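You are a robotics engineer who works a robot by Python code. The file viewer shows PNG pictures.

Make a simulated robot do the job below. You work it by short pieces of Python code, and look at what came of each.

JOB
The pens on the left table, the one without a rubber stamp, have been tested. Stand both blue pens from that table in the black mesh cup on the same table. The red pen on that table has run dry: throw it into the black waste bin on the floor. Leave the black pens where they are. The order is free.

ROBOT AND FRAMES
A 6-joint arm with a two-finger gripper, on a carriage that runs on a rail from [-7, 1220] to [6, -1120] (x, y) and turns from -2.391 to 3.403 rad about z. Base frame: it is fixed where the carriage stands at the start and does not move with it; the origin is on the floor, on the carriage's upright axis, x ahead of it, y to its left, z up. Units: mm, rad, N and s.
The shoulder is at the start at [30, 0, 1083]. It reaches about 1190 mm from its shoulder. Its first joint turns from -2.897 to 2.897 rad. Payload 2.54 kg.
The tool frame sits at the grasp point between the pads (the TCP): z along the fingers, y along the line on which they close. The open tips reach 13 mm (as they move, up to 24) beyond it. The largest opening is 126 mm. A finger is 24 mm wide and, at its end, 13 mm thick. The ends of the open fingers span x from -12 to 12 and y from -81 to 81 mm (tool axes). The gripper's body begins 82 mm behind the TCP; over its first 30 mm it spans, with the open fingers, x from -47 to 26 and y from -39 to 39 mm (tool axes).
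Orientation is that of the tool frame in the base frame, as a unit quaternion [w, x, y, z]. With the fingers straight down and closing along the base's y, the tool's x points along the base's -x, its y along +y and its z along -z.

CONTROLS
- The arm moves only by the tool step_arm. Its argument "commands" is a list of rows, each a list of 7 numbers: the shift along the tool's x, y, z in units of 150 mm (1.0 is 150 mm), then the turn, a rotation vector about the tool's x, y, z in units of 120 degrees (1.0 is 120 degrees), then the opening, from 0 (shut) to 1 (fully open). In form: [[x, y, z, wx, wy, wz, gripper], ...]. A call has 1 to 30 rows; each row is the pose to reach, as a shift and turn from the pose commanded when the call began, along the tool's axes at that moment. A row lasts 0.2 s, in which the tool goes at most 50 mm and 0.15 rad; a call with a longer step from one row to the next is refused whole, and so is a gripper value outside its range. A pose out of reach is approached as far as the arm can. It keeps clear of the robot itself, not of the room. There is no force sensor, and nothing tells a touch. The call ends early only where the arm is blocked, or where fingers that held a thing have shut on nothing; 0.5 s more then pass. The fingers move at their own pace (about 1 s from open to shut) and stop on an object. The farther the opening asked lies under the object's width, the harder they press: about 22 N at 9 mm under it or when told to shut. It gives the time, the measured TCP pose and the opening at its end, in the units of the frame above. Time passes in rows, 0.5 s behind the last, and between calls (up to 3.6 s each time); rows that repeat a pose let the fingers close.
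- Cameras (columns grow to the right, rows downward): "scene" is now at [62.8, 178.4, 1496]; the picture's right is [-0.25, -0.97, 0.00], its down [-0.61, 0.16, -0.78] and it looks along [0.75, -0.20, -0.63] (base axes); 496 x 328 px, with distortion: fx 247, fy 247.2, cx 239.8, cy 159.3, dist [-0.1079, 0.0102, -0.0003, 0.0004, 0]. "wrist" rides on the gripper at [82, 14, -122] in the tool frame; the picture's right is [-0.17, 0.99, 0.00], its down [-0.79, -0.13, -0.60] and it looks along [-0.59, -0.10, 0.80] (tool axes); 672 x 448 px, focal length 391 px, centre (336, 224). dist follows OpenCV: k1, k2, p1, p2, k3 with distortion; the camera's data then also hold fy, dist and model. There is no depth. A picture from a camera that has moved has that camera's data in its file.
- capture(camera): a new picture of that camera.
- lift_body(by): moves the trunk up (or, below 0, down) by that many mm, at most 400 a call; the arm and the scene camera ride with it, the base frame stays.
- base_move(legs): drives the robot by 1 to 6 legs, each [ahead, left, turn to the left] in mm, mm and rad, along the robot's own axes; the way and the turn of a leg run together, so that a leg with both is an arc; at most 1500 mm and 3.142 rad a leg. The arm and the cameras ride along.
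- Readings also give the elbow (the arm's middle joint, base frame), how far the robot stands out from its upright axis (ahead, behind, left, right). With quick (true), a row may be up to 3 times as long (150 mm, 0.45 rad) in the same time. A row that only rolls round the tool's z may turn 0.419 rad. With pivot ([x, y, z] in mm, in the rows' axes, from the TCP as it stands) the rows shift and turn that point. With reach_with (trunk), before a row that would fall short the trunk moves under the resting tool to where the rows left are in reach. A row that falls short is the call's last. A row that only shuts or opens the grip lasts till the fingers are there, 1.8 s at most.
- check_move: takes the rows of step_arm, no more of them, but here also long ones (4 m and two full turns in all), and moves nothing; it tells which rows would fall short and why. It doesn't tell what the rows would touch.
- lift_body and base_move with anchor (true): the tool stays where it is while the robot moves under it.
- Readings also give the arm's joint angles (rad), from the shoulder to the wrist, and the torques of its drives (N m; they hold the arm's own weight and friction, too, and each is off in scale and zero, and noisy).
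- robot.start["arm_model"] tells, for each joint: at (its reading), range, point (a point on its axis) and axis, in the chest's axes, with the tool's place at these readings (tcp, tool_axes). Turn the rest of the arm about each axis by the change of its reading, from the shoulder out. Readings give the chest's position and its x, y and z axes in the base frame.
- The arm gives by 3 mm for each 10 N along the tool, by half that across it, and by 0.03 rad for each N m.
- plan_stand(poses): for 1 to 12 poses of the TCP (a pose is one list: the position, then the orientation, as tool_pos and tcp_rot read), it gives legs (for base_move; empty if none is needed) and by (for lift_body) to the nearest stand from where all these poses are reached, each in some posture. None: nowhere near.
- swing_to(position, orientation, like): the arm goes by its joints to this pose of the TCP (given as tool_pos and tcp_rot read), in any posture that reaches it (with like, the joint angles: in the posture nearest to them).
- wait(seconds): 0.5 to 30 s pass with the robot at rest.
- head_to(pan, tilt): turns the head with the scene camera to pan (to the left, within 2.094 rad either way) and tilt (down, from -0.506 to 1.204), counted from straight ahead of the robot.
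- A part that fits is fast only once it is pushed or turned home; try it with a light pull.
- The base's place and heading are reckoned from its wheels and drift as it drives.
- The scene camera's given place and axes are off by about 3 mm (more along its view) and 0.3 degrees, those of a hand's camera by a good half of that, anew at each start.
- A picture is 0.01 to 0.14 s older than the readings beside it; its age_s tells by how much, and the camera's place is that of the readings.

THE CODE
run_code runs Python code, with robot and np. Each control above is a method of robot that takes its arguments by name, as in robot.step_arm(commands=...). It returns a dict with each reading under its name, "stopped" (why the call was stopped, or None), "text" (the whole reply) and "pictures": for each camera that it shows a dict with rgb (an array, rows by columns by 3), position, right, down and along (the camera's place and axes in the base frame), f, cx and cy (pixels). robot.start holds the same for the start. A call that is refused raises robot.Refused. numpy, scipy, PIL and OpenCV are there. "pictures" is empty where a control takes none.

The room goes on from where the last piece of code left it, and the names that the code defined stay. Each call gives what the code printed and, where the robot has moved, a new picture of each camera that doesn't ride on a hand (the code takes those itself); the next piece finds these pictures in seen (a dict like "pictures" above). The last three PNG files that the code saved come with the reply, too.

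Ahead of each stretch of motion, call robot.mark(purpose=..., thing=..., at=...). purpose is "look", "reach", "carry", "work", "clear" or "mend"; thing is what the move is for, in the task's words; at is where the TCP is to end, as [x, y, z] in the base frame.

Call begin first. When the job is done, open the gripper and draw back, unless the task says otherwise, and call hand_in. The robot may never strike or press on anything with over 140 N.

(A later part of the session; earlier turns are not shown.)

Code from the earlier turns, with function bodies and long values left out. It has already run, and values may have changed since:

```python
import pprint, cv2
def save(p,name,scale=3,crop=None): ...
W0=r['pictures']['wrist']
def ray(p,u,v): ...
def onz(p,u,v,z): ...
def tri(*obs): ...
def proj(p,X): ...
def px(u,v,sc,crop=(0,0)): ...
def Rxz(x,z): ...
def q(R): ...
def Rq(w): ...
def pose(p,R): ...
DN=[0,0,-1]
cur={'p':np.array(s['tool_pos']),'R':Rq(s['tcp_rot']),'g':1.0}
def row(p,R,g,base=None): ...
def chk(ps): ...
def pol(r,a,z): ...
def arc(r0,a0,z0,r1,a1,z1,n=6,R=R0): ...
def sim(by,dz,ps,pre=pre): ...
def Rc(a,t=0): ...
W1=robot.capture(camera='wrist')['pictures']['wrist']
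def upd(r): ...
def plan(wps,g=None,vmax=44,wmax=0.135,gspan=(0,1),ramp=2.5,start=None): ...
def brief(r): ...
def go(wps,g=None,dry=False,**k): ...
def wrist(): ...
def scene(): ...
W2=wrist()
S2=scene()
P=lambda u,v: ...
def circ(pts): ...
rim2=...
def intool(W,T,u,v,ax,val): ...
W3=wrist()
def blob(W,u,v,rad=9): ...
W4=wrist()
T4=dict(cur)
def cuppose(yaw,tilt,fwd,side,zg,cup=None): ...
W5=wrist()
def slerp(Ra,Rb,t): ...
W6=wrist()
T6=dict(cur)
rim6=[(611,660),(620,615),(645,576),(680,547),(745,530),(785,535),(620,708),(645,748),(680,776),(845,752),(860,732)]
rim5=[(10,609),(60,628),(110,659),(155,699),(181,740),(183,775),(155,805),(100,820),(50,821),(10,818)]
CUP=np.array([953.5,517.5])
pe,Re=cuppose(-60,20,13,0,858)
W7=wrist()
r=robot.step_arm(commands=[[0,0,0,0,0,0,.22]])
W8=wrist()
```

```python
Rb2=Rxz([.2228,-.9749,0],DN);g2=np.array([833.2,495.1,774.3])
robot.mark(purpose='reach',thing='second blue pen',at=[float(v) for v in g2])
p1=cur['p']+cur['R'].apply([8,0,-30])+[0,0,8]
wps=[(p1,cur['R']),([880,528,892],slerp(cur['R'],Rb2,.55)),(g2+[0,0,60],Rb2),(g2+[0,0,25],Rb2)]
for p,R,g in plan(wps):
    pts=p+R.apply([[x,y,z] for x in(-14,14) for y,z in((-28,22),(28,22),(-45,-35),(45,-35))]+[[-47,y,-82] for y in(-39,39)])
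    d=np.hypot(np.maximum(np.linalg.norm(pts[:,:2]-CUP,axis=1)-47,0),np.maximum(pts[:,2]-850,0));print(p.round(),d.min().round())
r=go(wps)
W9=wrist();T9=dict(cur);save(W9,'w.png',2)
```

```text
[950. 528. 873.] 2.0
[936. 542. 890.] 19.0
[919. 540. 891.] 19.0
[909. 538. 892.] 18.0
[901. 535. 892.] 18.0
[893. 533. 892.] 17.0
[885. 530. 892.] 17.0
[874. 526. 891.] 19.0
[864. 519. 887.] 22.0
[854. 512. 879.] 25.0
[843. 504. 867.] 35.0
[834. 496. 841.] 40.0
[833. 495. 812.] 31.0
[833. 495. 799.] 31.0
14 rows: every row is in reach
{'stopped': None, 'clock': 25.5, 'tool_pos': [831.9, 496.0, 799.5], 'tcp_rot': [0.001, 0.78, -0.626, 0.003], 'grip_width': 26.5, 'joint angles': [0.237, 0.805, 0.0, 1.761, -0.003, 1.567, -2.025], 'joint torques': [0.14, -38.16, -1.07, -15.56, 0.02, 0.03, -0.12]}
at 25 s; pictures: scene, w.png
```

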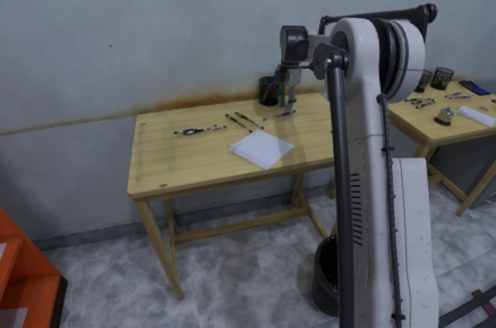

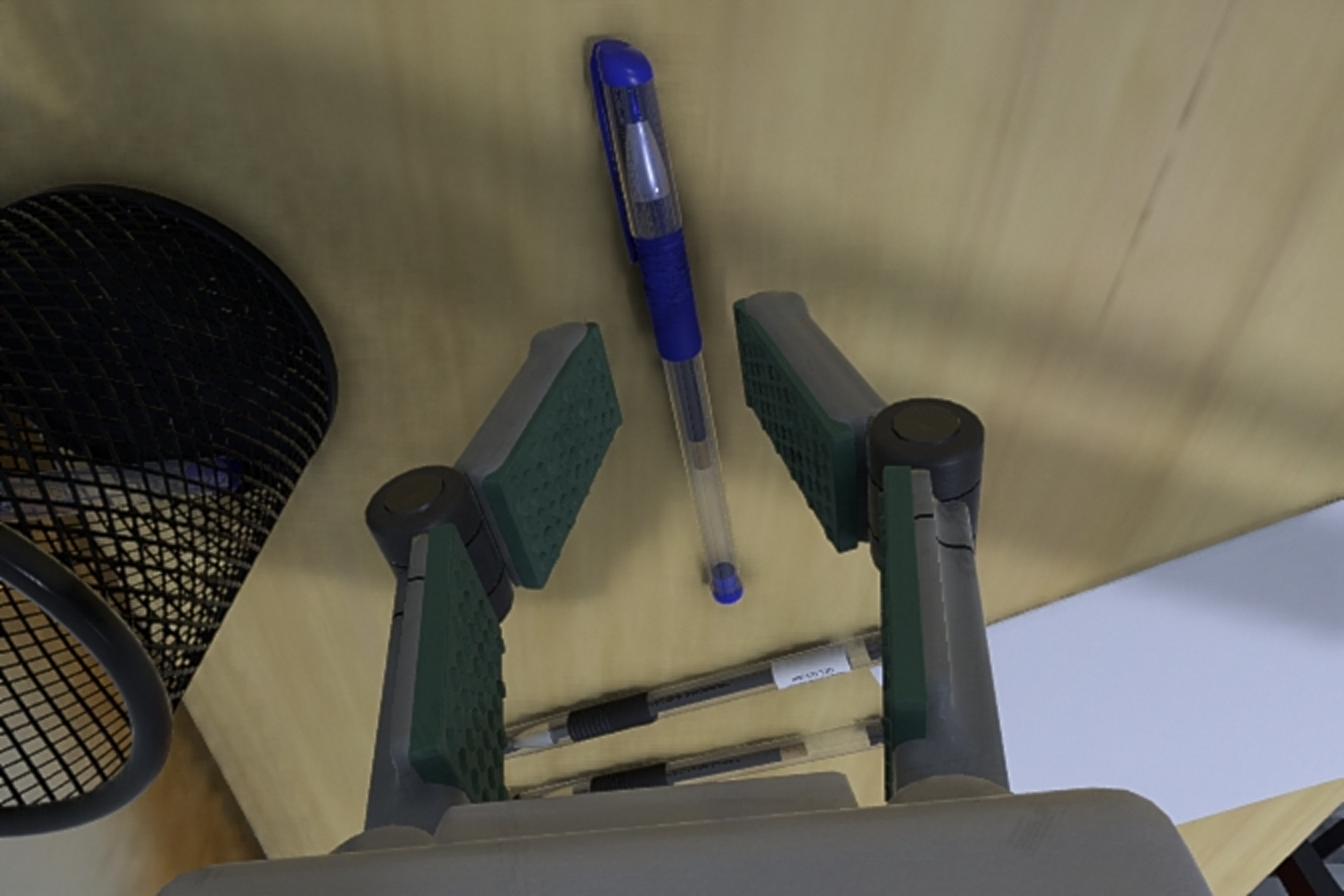

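```python
zz=cur['p'][2]-758.5
a=intool(W9,T9,*P(659,236),2,zz);b=intool(W9,T9,*P(682,360),2,zz);c=intool(W9,T9,*P(728,597),2,zz);print(a,b,c)
ref=(intool(W4,T4,*P(663,299),2,16)+intool(W4,T4,*P(686,429),2,16))/2;print(ref)
d=(a+b)/2-ref;d[2]=0;d[0]-=1.0
p=cur['p']+cur['R'].apply(d);p[2]=774.0;print(d,p)
assert np.linalg.norm(d)<6
rows=[row(*x) for x in plan([(p,Rb2)],vmax=22)]+[row(p,Rb2,0)]
r=robot.step_arm(commands=rows);upd(r);cur['g']=0;brief(r)
W10=wrist();T10=dict(cur);save(W10,'w.png',2)
```

```text
[19.7 -0.  41. ] [-11.3   0.   41. ] [-94.4   0.7  41. ]
[-0.2   1.75 16.  ]
[ 3.4  -1.75  0.  ] [834.34444579 493.05948839 774.        ]
{'stopped': None, 'clock': 27.1, 'tool_pos': [833.3, 492.6, 774.4], 'tcp_rot': [-0.002, 0.782, -0.623, -0.003], 'grip_width': 9.4, 'joint angles': [0.243, 0.833, 0.0, 1.801, 0.005, 1.576, -2.04], 'joint torques': [-0.65, -38.33, -0.9, -15.11, 0.09, -0.02, -0.07]}
at 27 s; pictures: scene, w.png
```

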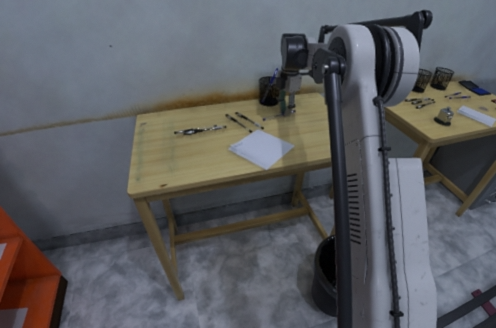

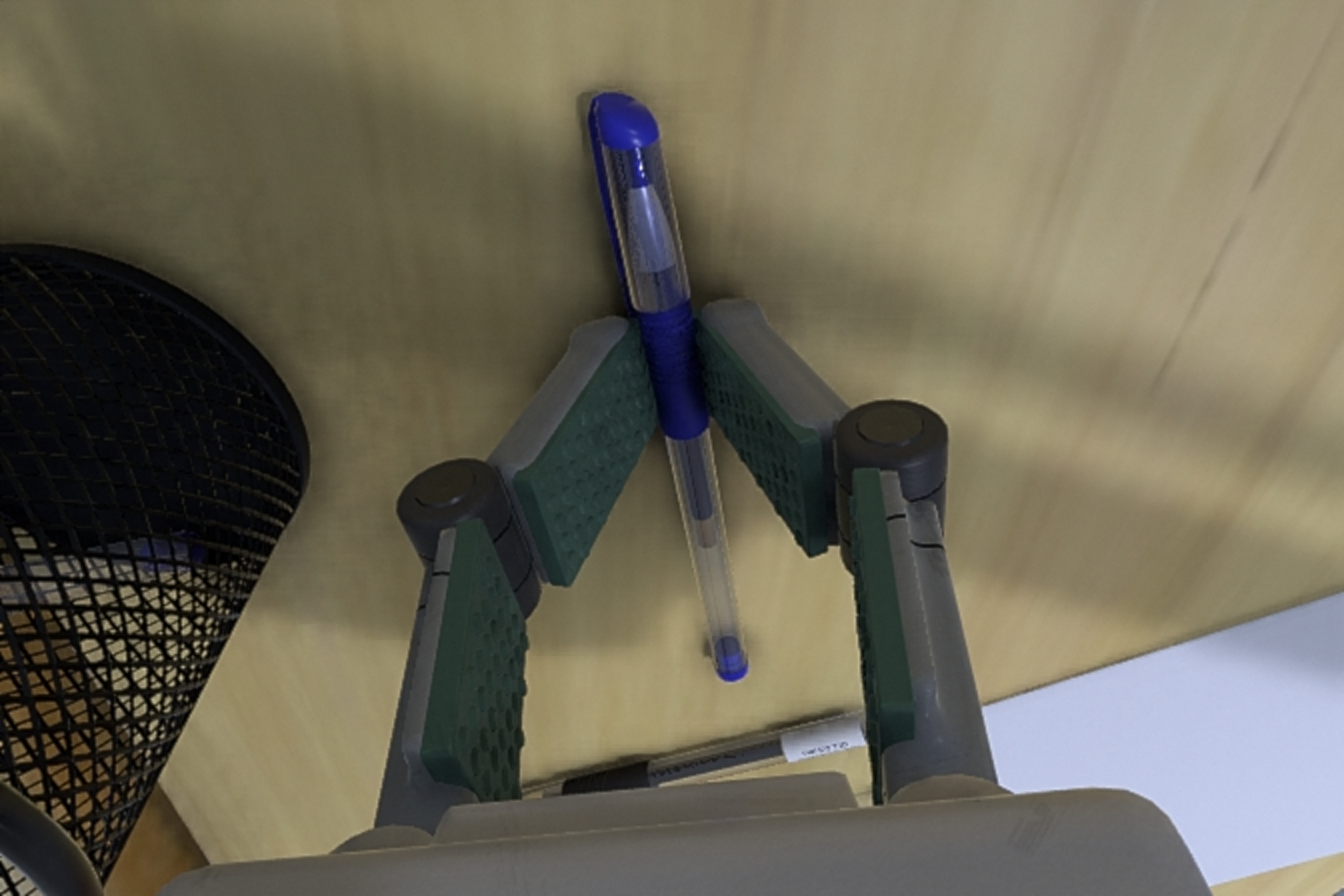

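```python
a=np.radians(-60);f=np.array([np.cos(a),np.sin(a)]);l=np.array([-f[1],f[0]])
A=onz(W8,*P(633,322),856);B=onz(W8,*P(708,720),760)
for X in (A,B): print(X.round(),'fwd,side',((X[:2]-CUP)@f).round(),((X[:2]-CUP)@l).round())
print(tri((W8,*P(706,712)),(W9,*P(222,472))))
pe,Re=cuppose(-60,20,11,-12,861)
robot.mark(purpose='carry',thing='second blue pen to the mesh cup',at=[float(v) for v in pe.round()])
wps=[(cur['p']+[0,0,55],cur['R']),([855,500,930],slerp(cur['R'],Re,.42)),(pe+[0,0,115],Re)]
for p,R,g in plan(wps):
    t=p+R.apply([-102,1.5,16]);print(p.round(),t.round(),round(np.linalg.norm(t[:2]-CUP)))
    assert t[2]>872 or np.linalg.norm(t[:2]-CUP)>70
r=go(wps)
W11=wrist();T11=dict(cur);save(W11,'w.png',2)
```

```text
[976. 497. 856.] fwd,side 29.0 9.0
[944. 550. 760.] fwd,side -33.0 8.0
(array([947.2, 547.3, 758.4]), [1.3, 1.3])
[833. 493. 788.] [809. 592. 773.] 162
[833. 493. 819.] [809. 592. 804.] 162
[835. 493. 862.] [810. 591. 841.] 161
[840. 495. 889.] [814. 589. 854.] 157
[845. 497. 907.] [818. 585. 861.] 151
[851. 499. 922.] [824. 580. 865.] 144
[859. 501. 937.] [833. 574. 868.] 133
[870. 504. 950.] [846. 567. 872.] 118
[884. 506. 962.] [862. 559. 876.] 100
[901. 509. 972.] [882. 550. 879.] 78
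[920. 512. 979.] [905. 542. 881.] 54
[935. 515. 981.] [923. 535. 881.] 35
[942. 516. 981.] [931. 532. 880.] 27
13 rows: every row is in reach
{'stopped': None, 'clock': 30.2, 'tool_pos': [943.6, 516.2, 980.6], 'tcp_rot': [0.286, 0.709, -0.411, 0.497], 'grip_width': 9.4, 'joint angles': [-0.023, 0.735, 0.0, 1.749, -1.178, 1.105, -1.752], 'joint torques': [-0.35, -37.62, -0.73, -16.41, -1.15, -0.31, -0.12]}
at 30 s; pictures: scene, w.png
```

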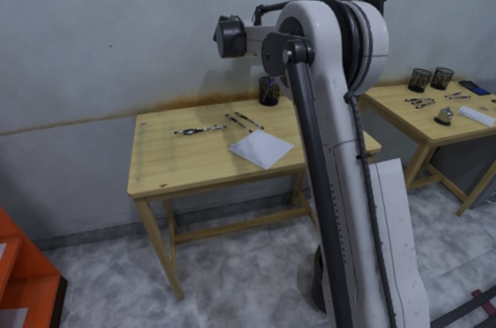

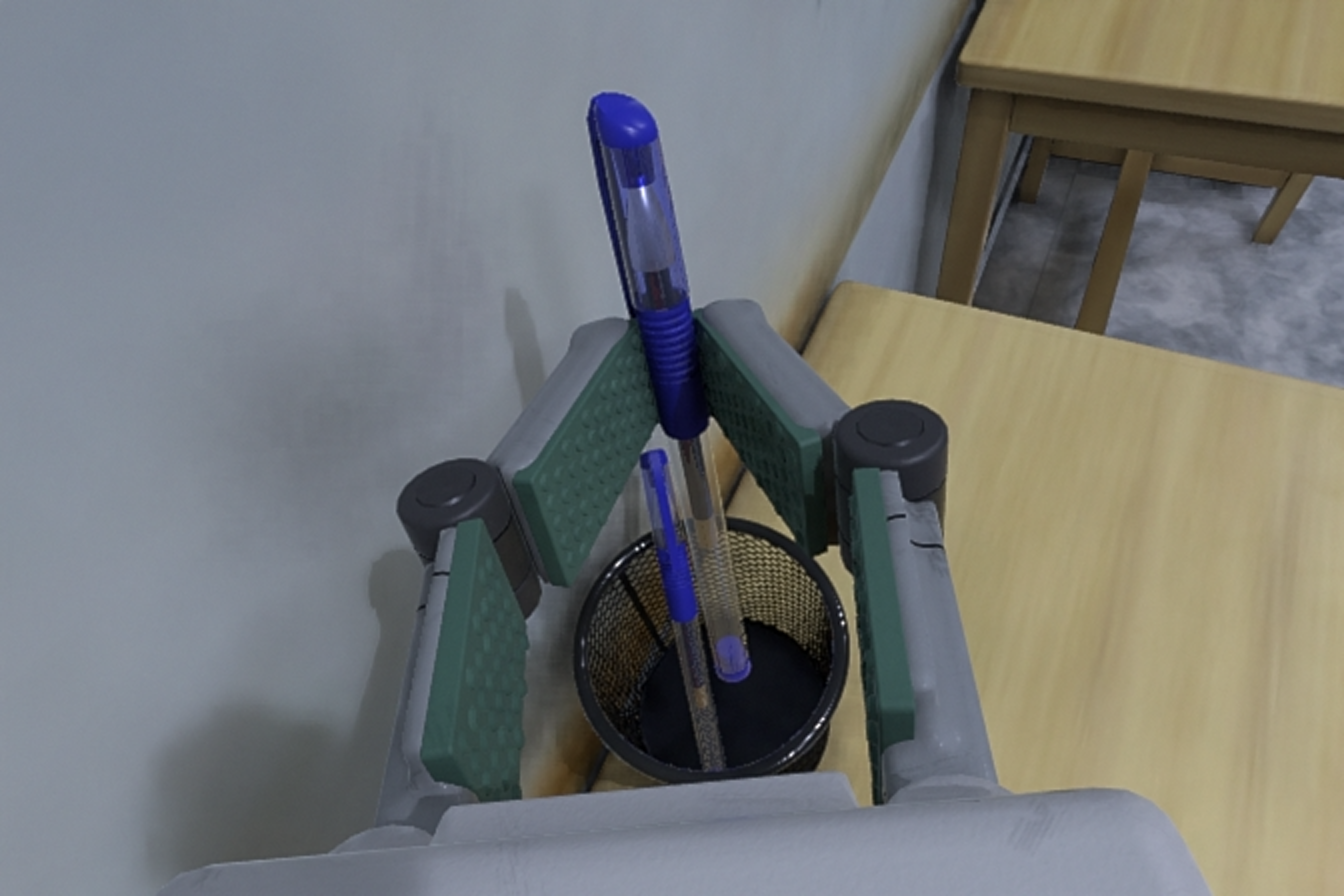

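```python
top=tri((W8,*P(605,155)),(W11,*P(653,456)));mid=tri((W8,*P(657,443)),(W11,*P(685,618)));print(top,mid)
B=np.array([947.,547.5,758.5]);A=top[0]
for X in (A,mid[0],B): print('fwd,side',((X[:2]-CUP)@f).round(),((X[:2]-CUP)@l).round(),X[2])
rim11=[(581,655),(592,604),(625,557),(740,524),(785,543),(825,586),(842,645),(830,705),(790,752),(740,774),(680,775),(625,748),(592,705)]
print(circ(np.array([onz(W11,*P(*a),847) for a in rim11])))
pen1=B+(A-B)*np.linspace(0,1,80)[:,None]
t=np.linspace(0,6.283,200);rim=np.c_[CUP[0]+44*np.cos(t),CUP[1]+44*np.sin(t),0*t+847]
def fingers(w):
    out=[]
    for s_ in(-1,1):
        for u in np.linspace(0,1,12):
            yi=w/2+(15+w*.38-w/2)*u
            for dy in (0,7,15):
                for x in(-12.5,0,12.5): out.append([x,1.5+s_*(yi+dy),21-52*u])
        for dy in(-9,0,9): out.append([-16,1.5+s_*(27+w*.35+dy),-38])
    return np.array(out)
from scipy.spatial.distance import cdist
for fw,sd,zg in((11,-12,861),(10,-9,861),(10,-9,863),(8,-8,862)):
    p,R=cuppose(-60,20,fw,sd,zg);pen2=p+R.apply([[x,1.5,16] for x in np.linspace(-101,53,60)])
    print(fw,sd,zg,'pen-pen axis',cdist(pen1,pen2).min().round(1),'tail r',np.linalg.norm(pen2[0,:2]-CUP).round(),pen2[0,2].round(),[('w',w,'rim',(cdist(p+R.apply(fingers(w)),rim).min()-2.5).round(1),'pen1',(cdist(p+R.apply(fingers(w)),pen1).min()-6).round(1)) for w in(9,22)])
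```

```text
(array([984.9, 480. , 885. ]), [0.1, 0.1]) (array([965.3, 512.4, 835.9]), [0.2, 0.2])
fwd,side 48.0 8.0 885.0
fwd,side 10.0 8.0 835.9
fwd,side -29.0 9.0 758.5
(array([951.2, 518.9]), np.float64(43.6), np.float64(0.23))
11 -12 861 pen-pen axis 21.3 tail r 26.0 766.0 [('w', 9, 'rim', np.float64(7.3), 'pen1', np.float64(5.9)), ('w', 22, 'rim', np.float64(1.9), 'pen1', np.float64(6.1))]
10 -9 861 pen-pen axis 18.3 tail r 26.0 766.0 [('w', 9, 'rim', np.float64(8.7), 'pen1', np.float64(6.8)), ('w', 22, 'rim', np.float64(5.0), 'pen1', np.float64(6.7))]
10 -9 863 pen-pen axis 18.3 tail r 26.0 768.0 [('w', 9, 'rim', np.float64(10.4), 'pen1', np.float64(7.8)), ('w', 22, 'rim', np.float64(5.4), 'pen1', np.float64(7.7))]
8 -8 862 pen-pen axis 17.5 tail r 28.0 767.0 [('w', 9, 'rim', np.float64(9.6), 'pen1', np.float64(9.1)), ('w', 22, 'rim', np.float64(6.5), 'pen1', np.float64(8.9))]
at 30 s; pictures: none, as the robot has not moved
```

```python
pe,Re=cuppose(-60,20,9.5,-9,861)
r=go([(pe,Re)],vmax=28)
W12=wrist();save(W12,'w.png',2)
```

```text
6 rows: every row is in reach
{'stopped': None, 'clock': 31.8, 'tool_pos': [943.9, 517.5, 866.6], 'tcp_rot': [0.289, 0.71, -0.41, 0.495], 'grip_width': 9.4, 'joint angles': [-0.023, 0.82, 0.0, 1.97, -1.176, 1.107, -1.759], 'joint torques': [-0.6, -37.93, -0.31, -15.48, -1.03, -0.25, -0.14]}
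at 32 s; pictures: scene, w.png
```

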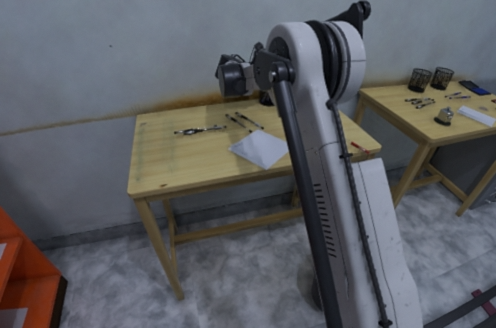

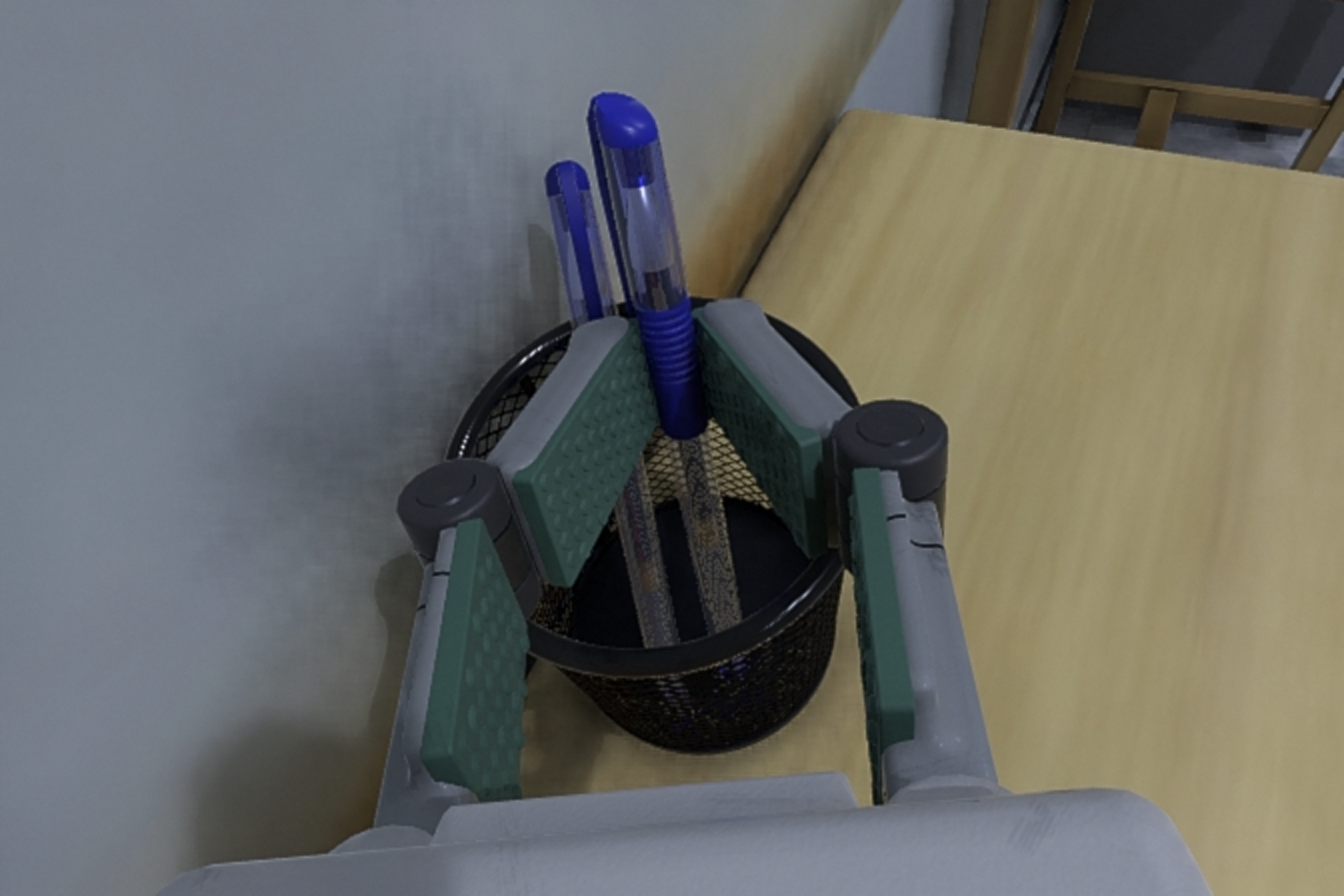

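```python
robot.mark(purpose='clear',thing='second blue pen in the mesh cup',at=[float(v) for v in cur['p']])
r=robot.step_arm(commands=[[0,0,0,0,0,0,.18]]);upd(r);cur['g']=.18;brief(r)
W13=wrist();save(W13,'w.png',2)
print([onz(W0,*px(u,v,4,(330,260)),758.5).round(1) for u,v in[(187,117),(228,170),(251,205),(322,298)]])
print([onz(W1,*P(u,v),758.5).round(1) for u,v in[(72,662),(105,681),(131,697),(197,737)]])
```

```text
{'stopped': None, 'clock': 32.4, 'tool_pos': [944.1, 519.2, 865.5], 'tcp_rot': [0.289, 0.71, -0.41, 0.495], 'grip_width': 21.3, 'joint angles': [-0.023, 0.82, 0.0, 1.97, -1.176, 1.107, -1.759], 'joint torques': [-0.73, -38.56, -0.73, -14.97, -1.08, -0.3, -0.11]}
[array([533.9, 333.4, 758.5]), array([572.7, 348.8, 758.5]), array([599.2, 357.5, 758.5]), array([676. , 387.5, 758.5])]
[array([538.1, 327.8, 758.5]), array([571.9, 342.5, 758.5]), array([601.3, 353.6, 758.5]), array([680.2, 384.5, 758.5])]
at 32 s; pictures: scene, w.png
```

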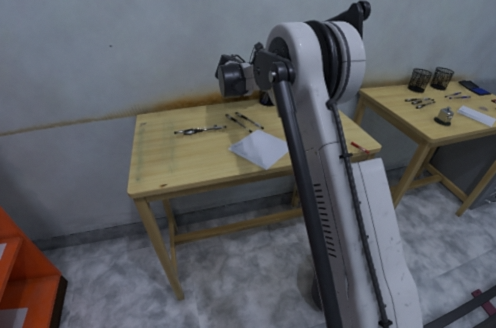

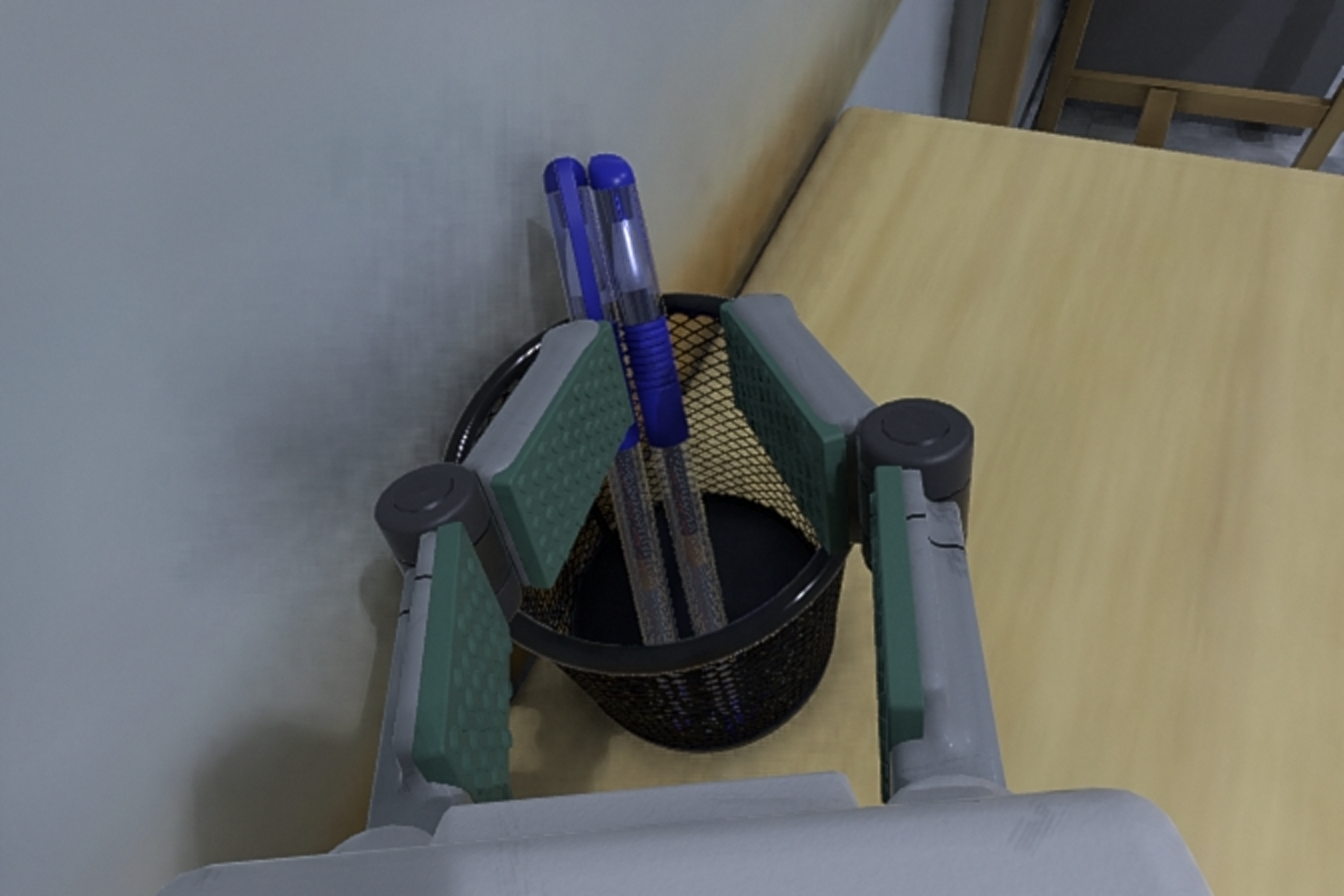

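```python
Rr=Rxz([-.930,-.367,0],DN);g3=np.array([588.,348.5,774.3])
robot.mark(purpose='reach',thing='red pen',at=[float(v) for v in g3])
p1=cur['p']+cur['R'].apply([8,0,-30])+[0,0,8]
wps=[(p1,cur['R']),([780,475,885],slerp(cur['R'],Rr,.5)),(g3+[6,4,65],Rr),(g3+[0,0,30],Rr)]
r=go(wps,g=.25,gspan=(.3,.8))
W14=wrist();T14=dict(cur);save(W14,'w.png',2);S14=scene();save(S14,'s.png',6,(150,40,370,190))
```

```text
19 rows: every row is in reach
{'stopped': None, 'clock': 36.8, 'tool_pos': [587.0, 344.8, 805.3], 'tcp_rot': [0.002, -0.189, 0.982, -0.005], 'grip_width': 30.3, 'joint angles': [0.552, 0.417, 0.0, 1.997, -0.003, 1.564, -0.929], 'joint torques': [-0.3, -27.67, -0.93, -14.52, 0.04, 0.11, -0.15]}
at 37 s; pictures: scene, w.png, s.png
```

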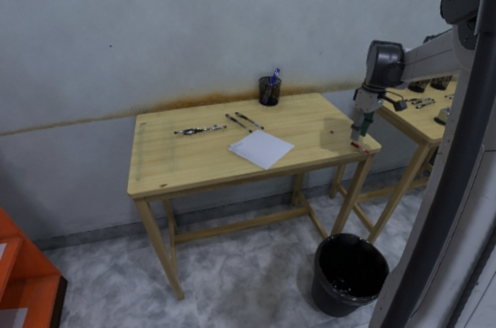

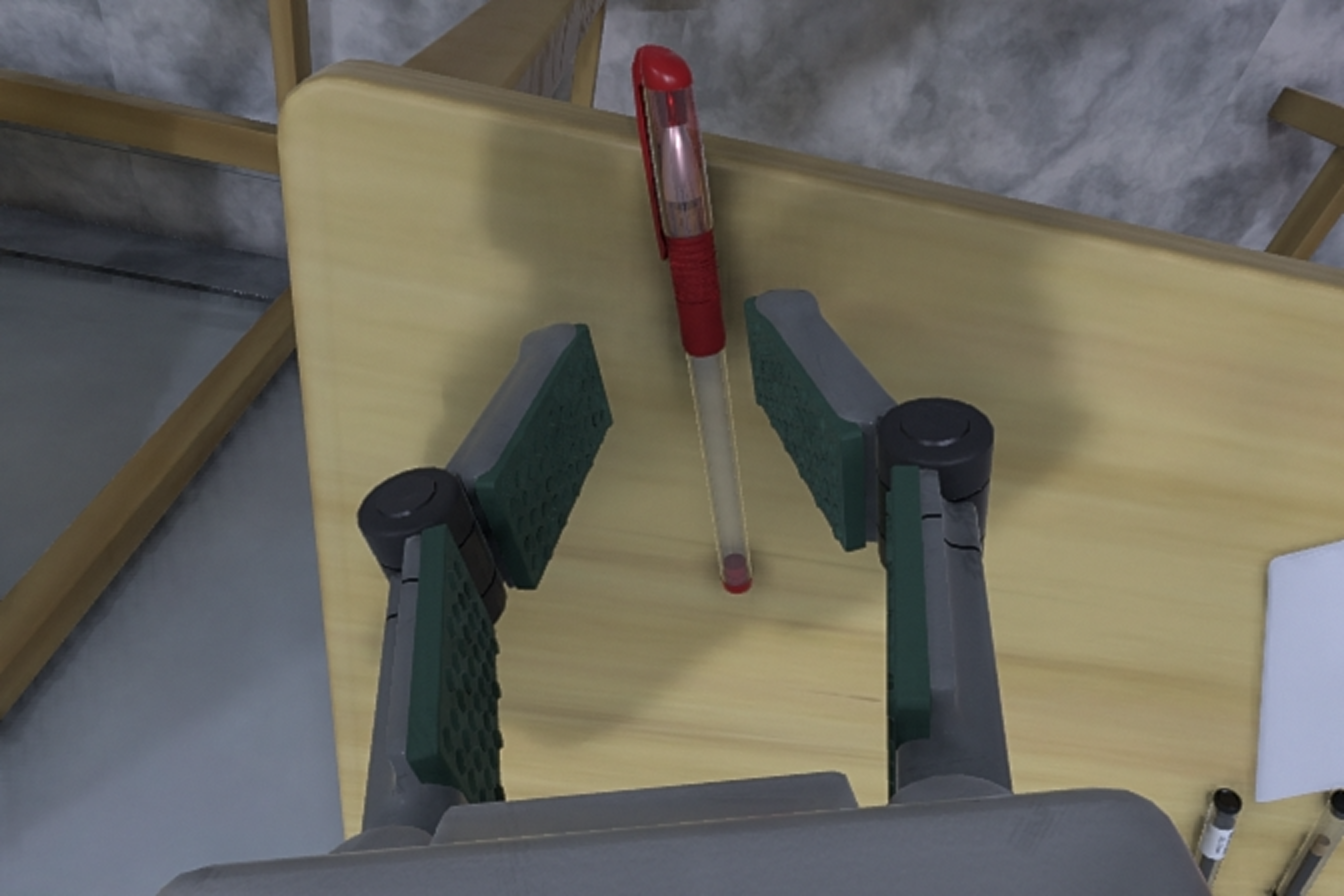

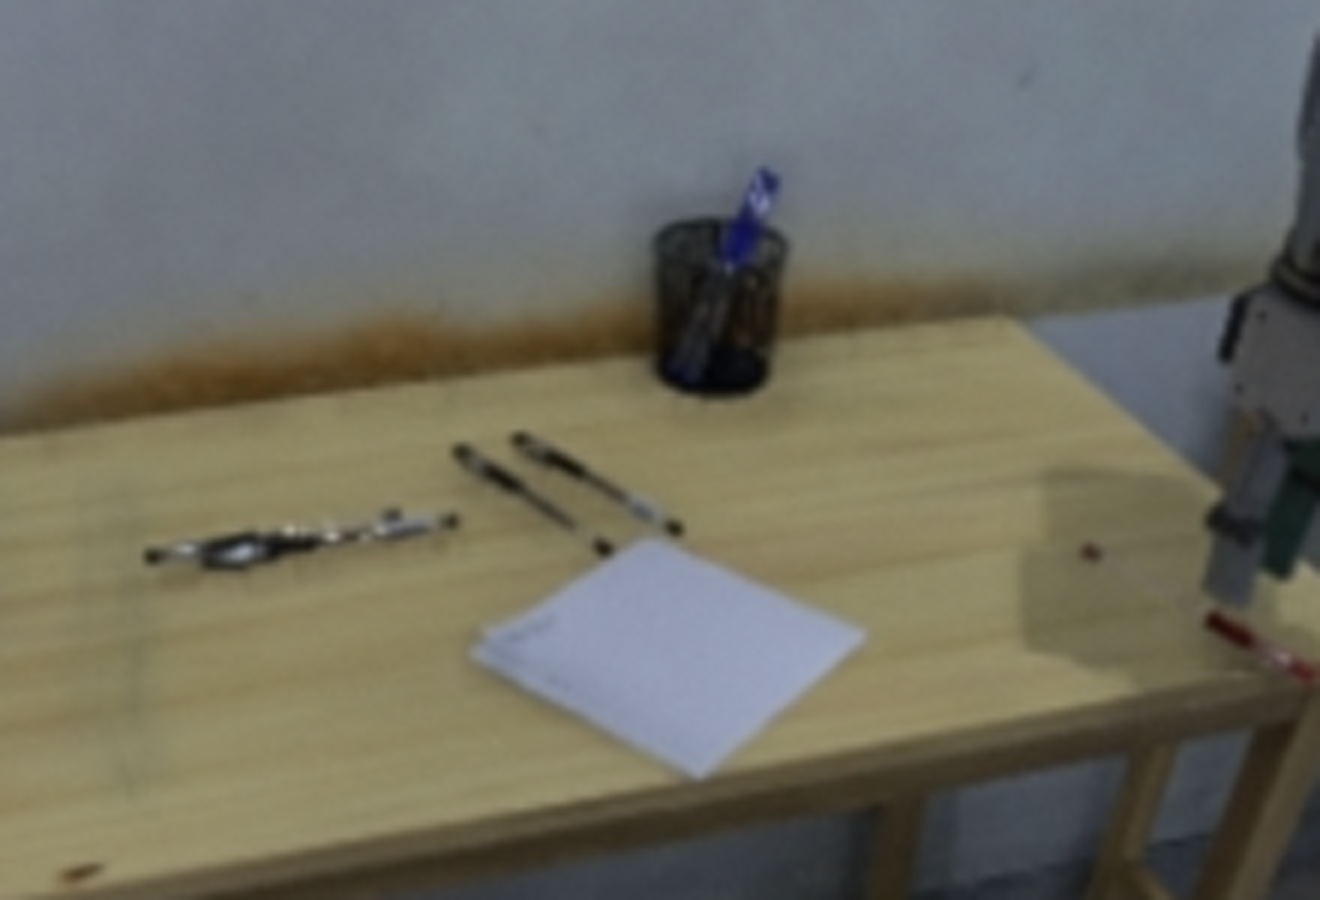

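```python
a=onz(W14,*P(690,235),758.5);b=onz(W14,*P(706,355),758.5);c=onz(W14,*P(737,587),758.5);print(a,b,c)
print('length check',np.linalg.norm(onz(W14,*P(658,46),758.5)-onz(W14,*P(738,593),758.5)),np.linalg.norm(onz(W9,*P(620,41),758.5)-onz(W9,*P(729,604),758.5)))
Rr=Rxz(a-c,DN);p=(a+b)/2-Rr.apply([2.0,1.6,0]);p[2]=774.0;print(p)
assert np.linalg.norm((p-cur['p'])[:2])<10
rows=[row(*x) for x in plan([(p+[0,0,13],Rr),(p,Rr)],vmax=20)]+[row(p,Rr,0)]
r=robot.step_arm(commands=rows);upd(r);cur['g']=0;brief(r)
W15=wrist();T15=dict(cur);save(W15,'w.png',2)
S15=scene();im=cv2.resize(S15['rgb'],None,fx=6,fy=6,interpolation=cv2.INTER_CUBIC)
t=np.linspace(0,6.283,60)
for u,v in proj(S15,np.c_[398+147*np.cos(t),328+147*np.sin(t),0*t+300]): cv2.circle(im,(int(6*u+2.5),int(6*v+2.5)),2,(0,255,0),-1)
save(im,'s.png',1,(1700,1250,2500,1968))
```

```text
[570.89957906 346.01957783 758.5       ] [600.12702352 356.76073126 758.5       ] [678.51844642 385.59163619 758.5       ]
length check 156.18256266068093 154.6269500013744
[587.94260527 350.57868539 774.        ]
{'stopped': None, 'clock': 38.6, 'tool_pos': [589.6, 352.1, 775.0], 'tcp_rot': [-0.001, -0.175, 0.985, 0.001], 'grip_width': 9.4, 'joint angles': [0.545, 0.45, 0.0, 2.065, 0.0, 1.574, -0.897], 'joint torques': [-0.58, -28.34, -0.78, -14.39, 0.08, 0.03, -0.08]}
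at 39 s; pictures: scene, w.png, s.png
```

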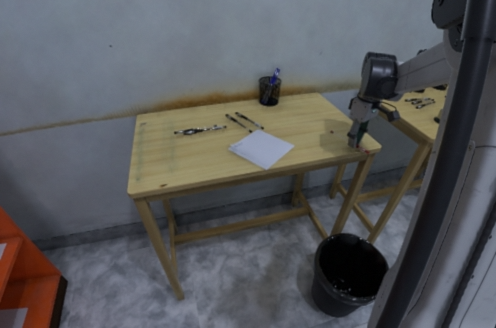

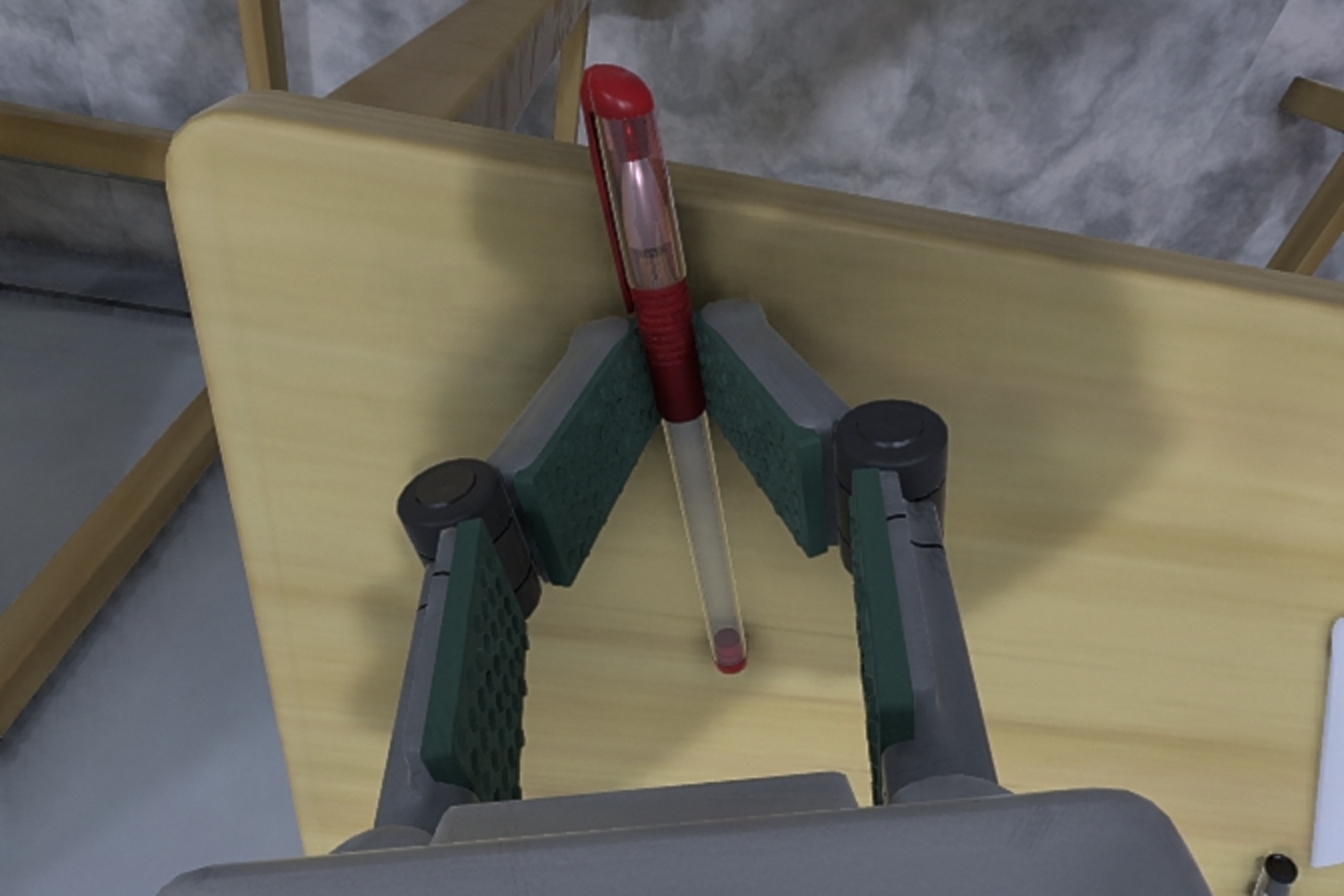

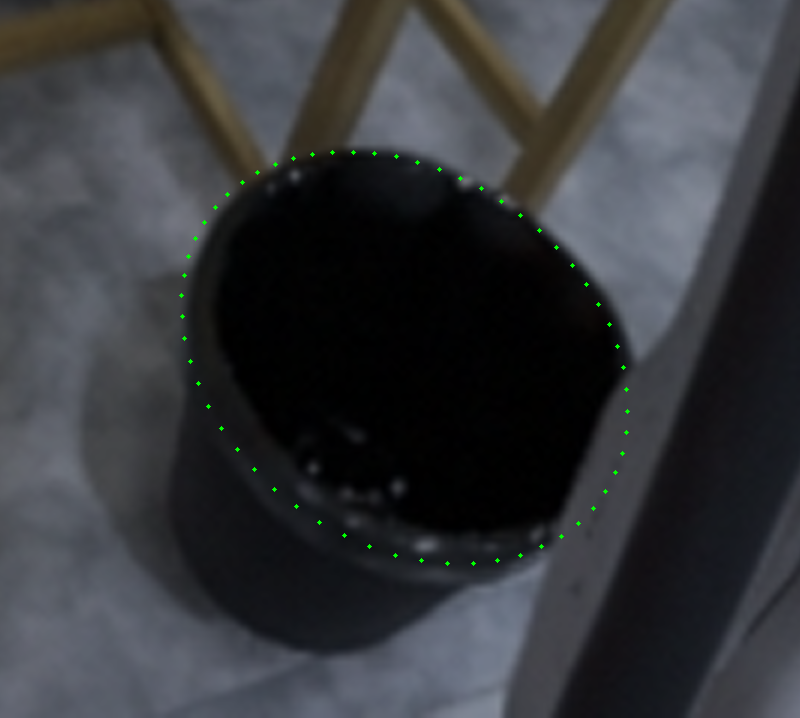

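```python
pb=np.array([380.,314.,490.]);R=cur['R']
robot.mark(purpose='carry',thing='red pen to the waste bin',at=[float(v) for v in pb])
wps=[(cur['p']+[0,0,30],R),([520,338,828],R),([405,319,790],R),([380,314,700],R),(pb,R)]
for p,R_,g in plan(wps):
    t=p+R_.apply([-100,1.5,16]);assert t[0]<520 or t[2]>765,(p,t)
r=go(wps)
W16=wrist();save(W16,'w.png',2)
```

```text
15 rows: every row is in reach
{'stopped': None, 'clock': 42.1, 'tool_pos': [378.6, 315.7, 488.8], 'tcp_rot': [-0.001, -0.175, 0.985, 0.001], 'grip_width': 9.3, 'joint angles': [0.819, 0.771, 0.0, 2.887, 0.0, 1.574, -1.171], 'joint torques': [-0.54, -27.28, -0.9, -5.61, 0.21, 0.05, -0.12]}
at 42 s; pictures: scene, w.png
```

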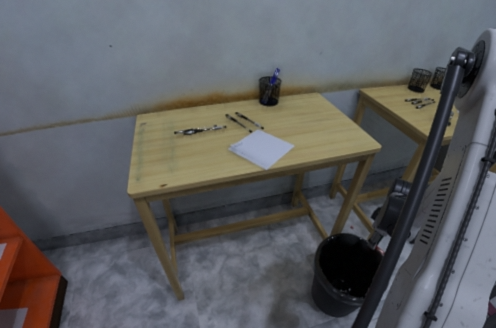

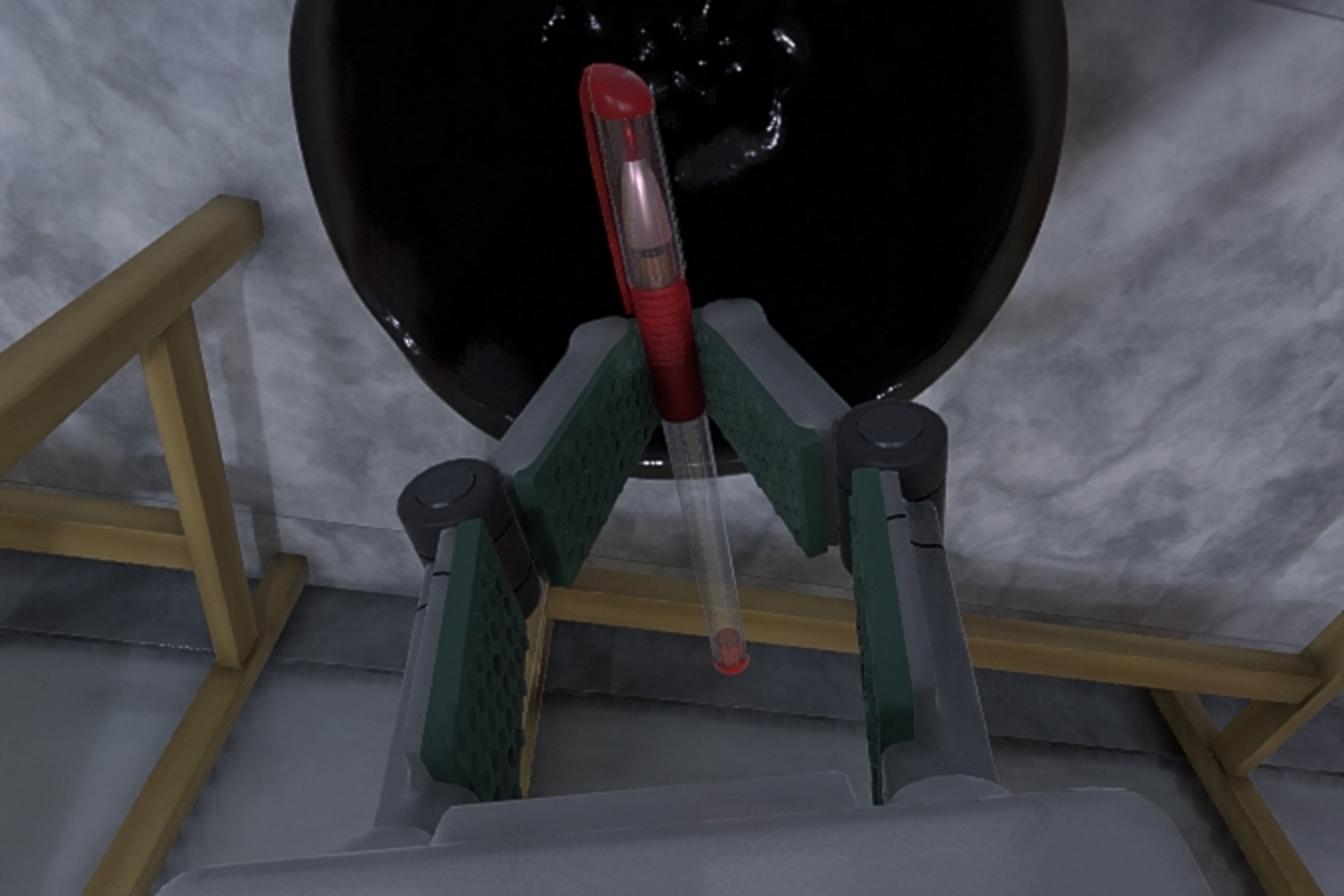

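```python
c,rr,e=circ(np.array([onz(W16,*P(*a),300) for a in [(290,50),(305,170),(350,280),(420,375),(490,435),(660,479),(940,385),(1010,292),(1055,180),(1068,60)]]));print(c,rr,e)
ends=cur['p']+cur['R'].apply([[57,1.5,16],[-98,1.5,16]]);d=np.linalg.norm(ends[:,:2]-c,axis=1);print(d)
assert d.max()<100
robot.mark(purpose='clear',thing='red pen into the waste bin',at=[float(v) for v in cur['p']])
r=robot.step_arm(commands=[[0,0,0,0,0,0,.5]]);upd(r);cur['g']=.5;brief(r)
W17=wrist();save(W17,'w.png',2)
```

```text
[399.8 322.9] 148.0 1.65
[79.43575441 75.61990407]
{'stopped': None, 'clock': 43.1, 'tool_pos': [378.7, 315.8, 488.9], 'tcp_rot': [-0.001, -0.175, 0.985, 0.001], 'grip_width': 61.3, 'joint angles': [0.817, 0.771, 0.0, 2.885, 0.0, 1.574, -1.169], 'joint torques': [-0.63, -27.35, -0.66, -5.61, 0.13, -0.01, -0.08]}
at 43 s; pictures: scene, w.png
```

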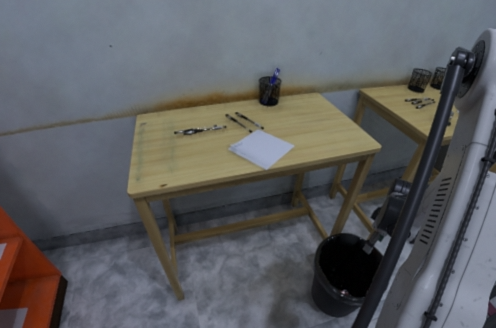

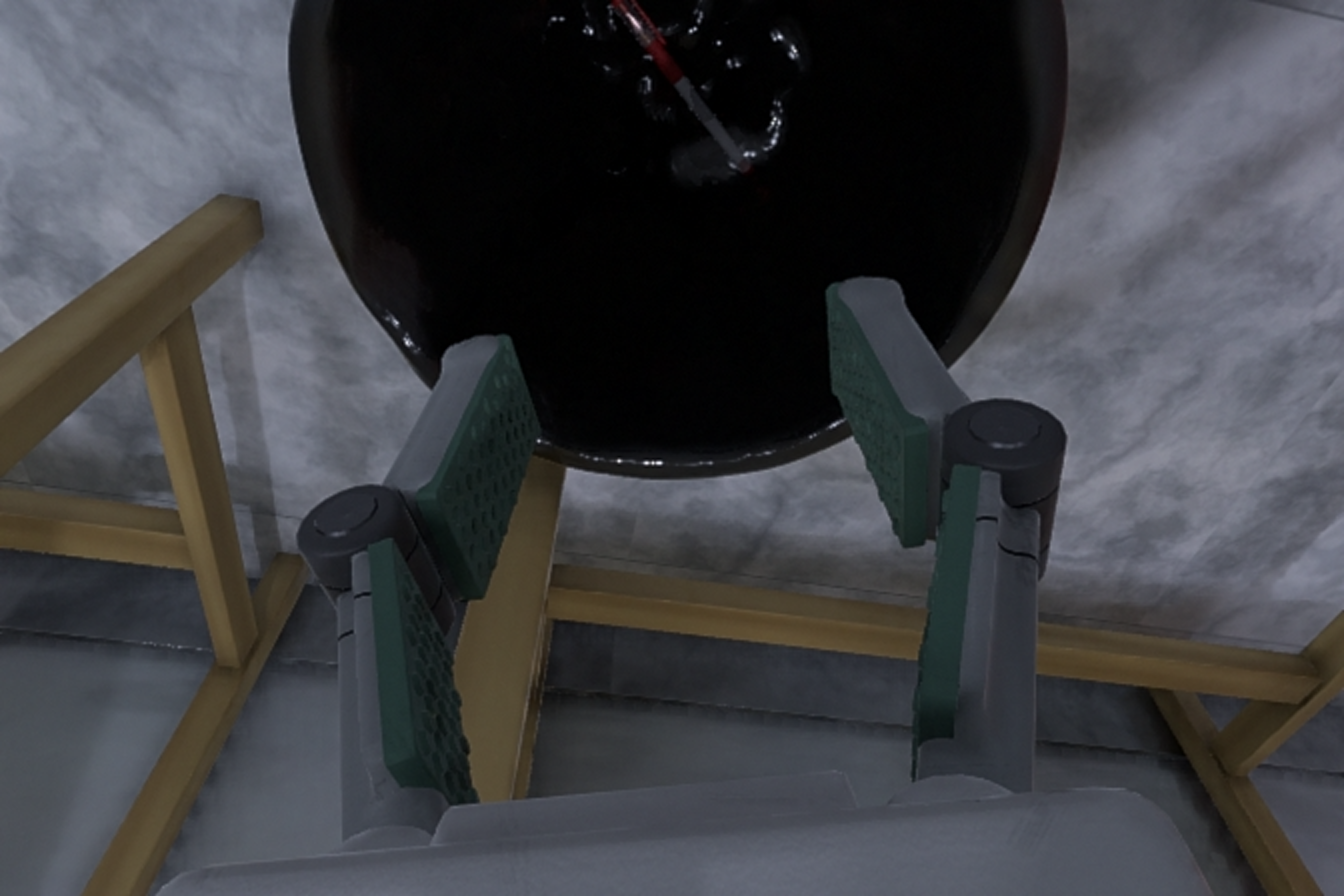

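```python
robot.mark(purpose='clear',thing='hand clear of the waste bin',at=[350,335,800])
r=go([([350,335,800],cur['R'])],g=1.0)
W18=wrist();S18=scene();save(W18,'w.png',2)
save(np.vstack([S2['rgb'][60:200,120:390],S18['rgb'][60:200,120:390]]),'s.png',4)
```

```text
10 rows: every row is in reach
{'stopped': None, 'clock': 46.1, 'tool_pos': [350.3, 330.8, 801.2], 'tcp_rot': [0.0, -0.176, 0.984, 0.004], 'grip_width': 124.4, 'joint angles': [0.84, 0.07, 0.0, 2.114, 0.003, 1.578, -1.192], 'joint torques': [-0.9, -17.45, -0.99, -14.18, 0.12, -0.05, -0.06]}
at 46 s; pictures: scene, w.png, s.png
```

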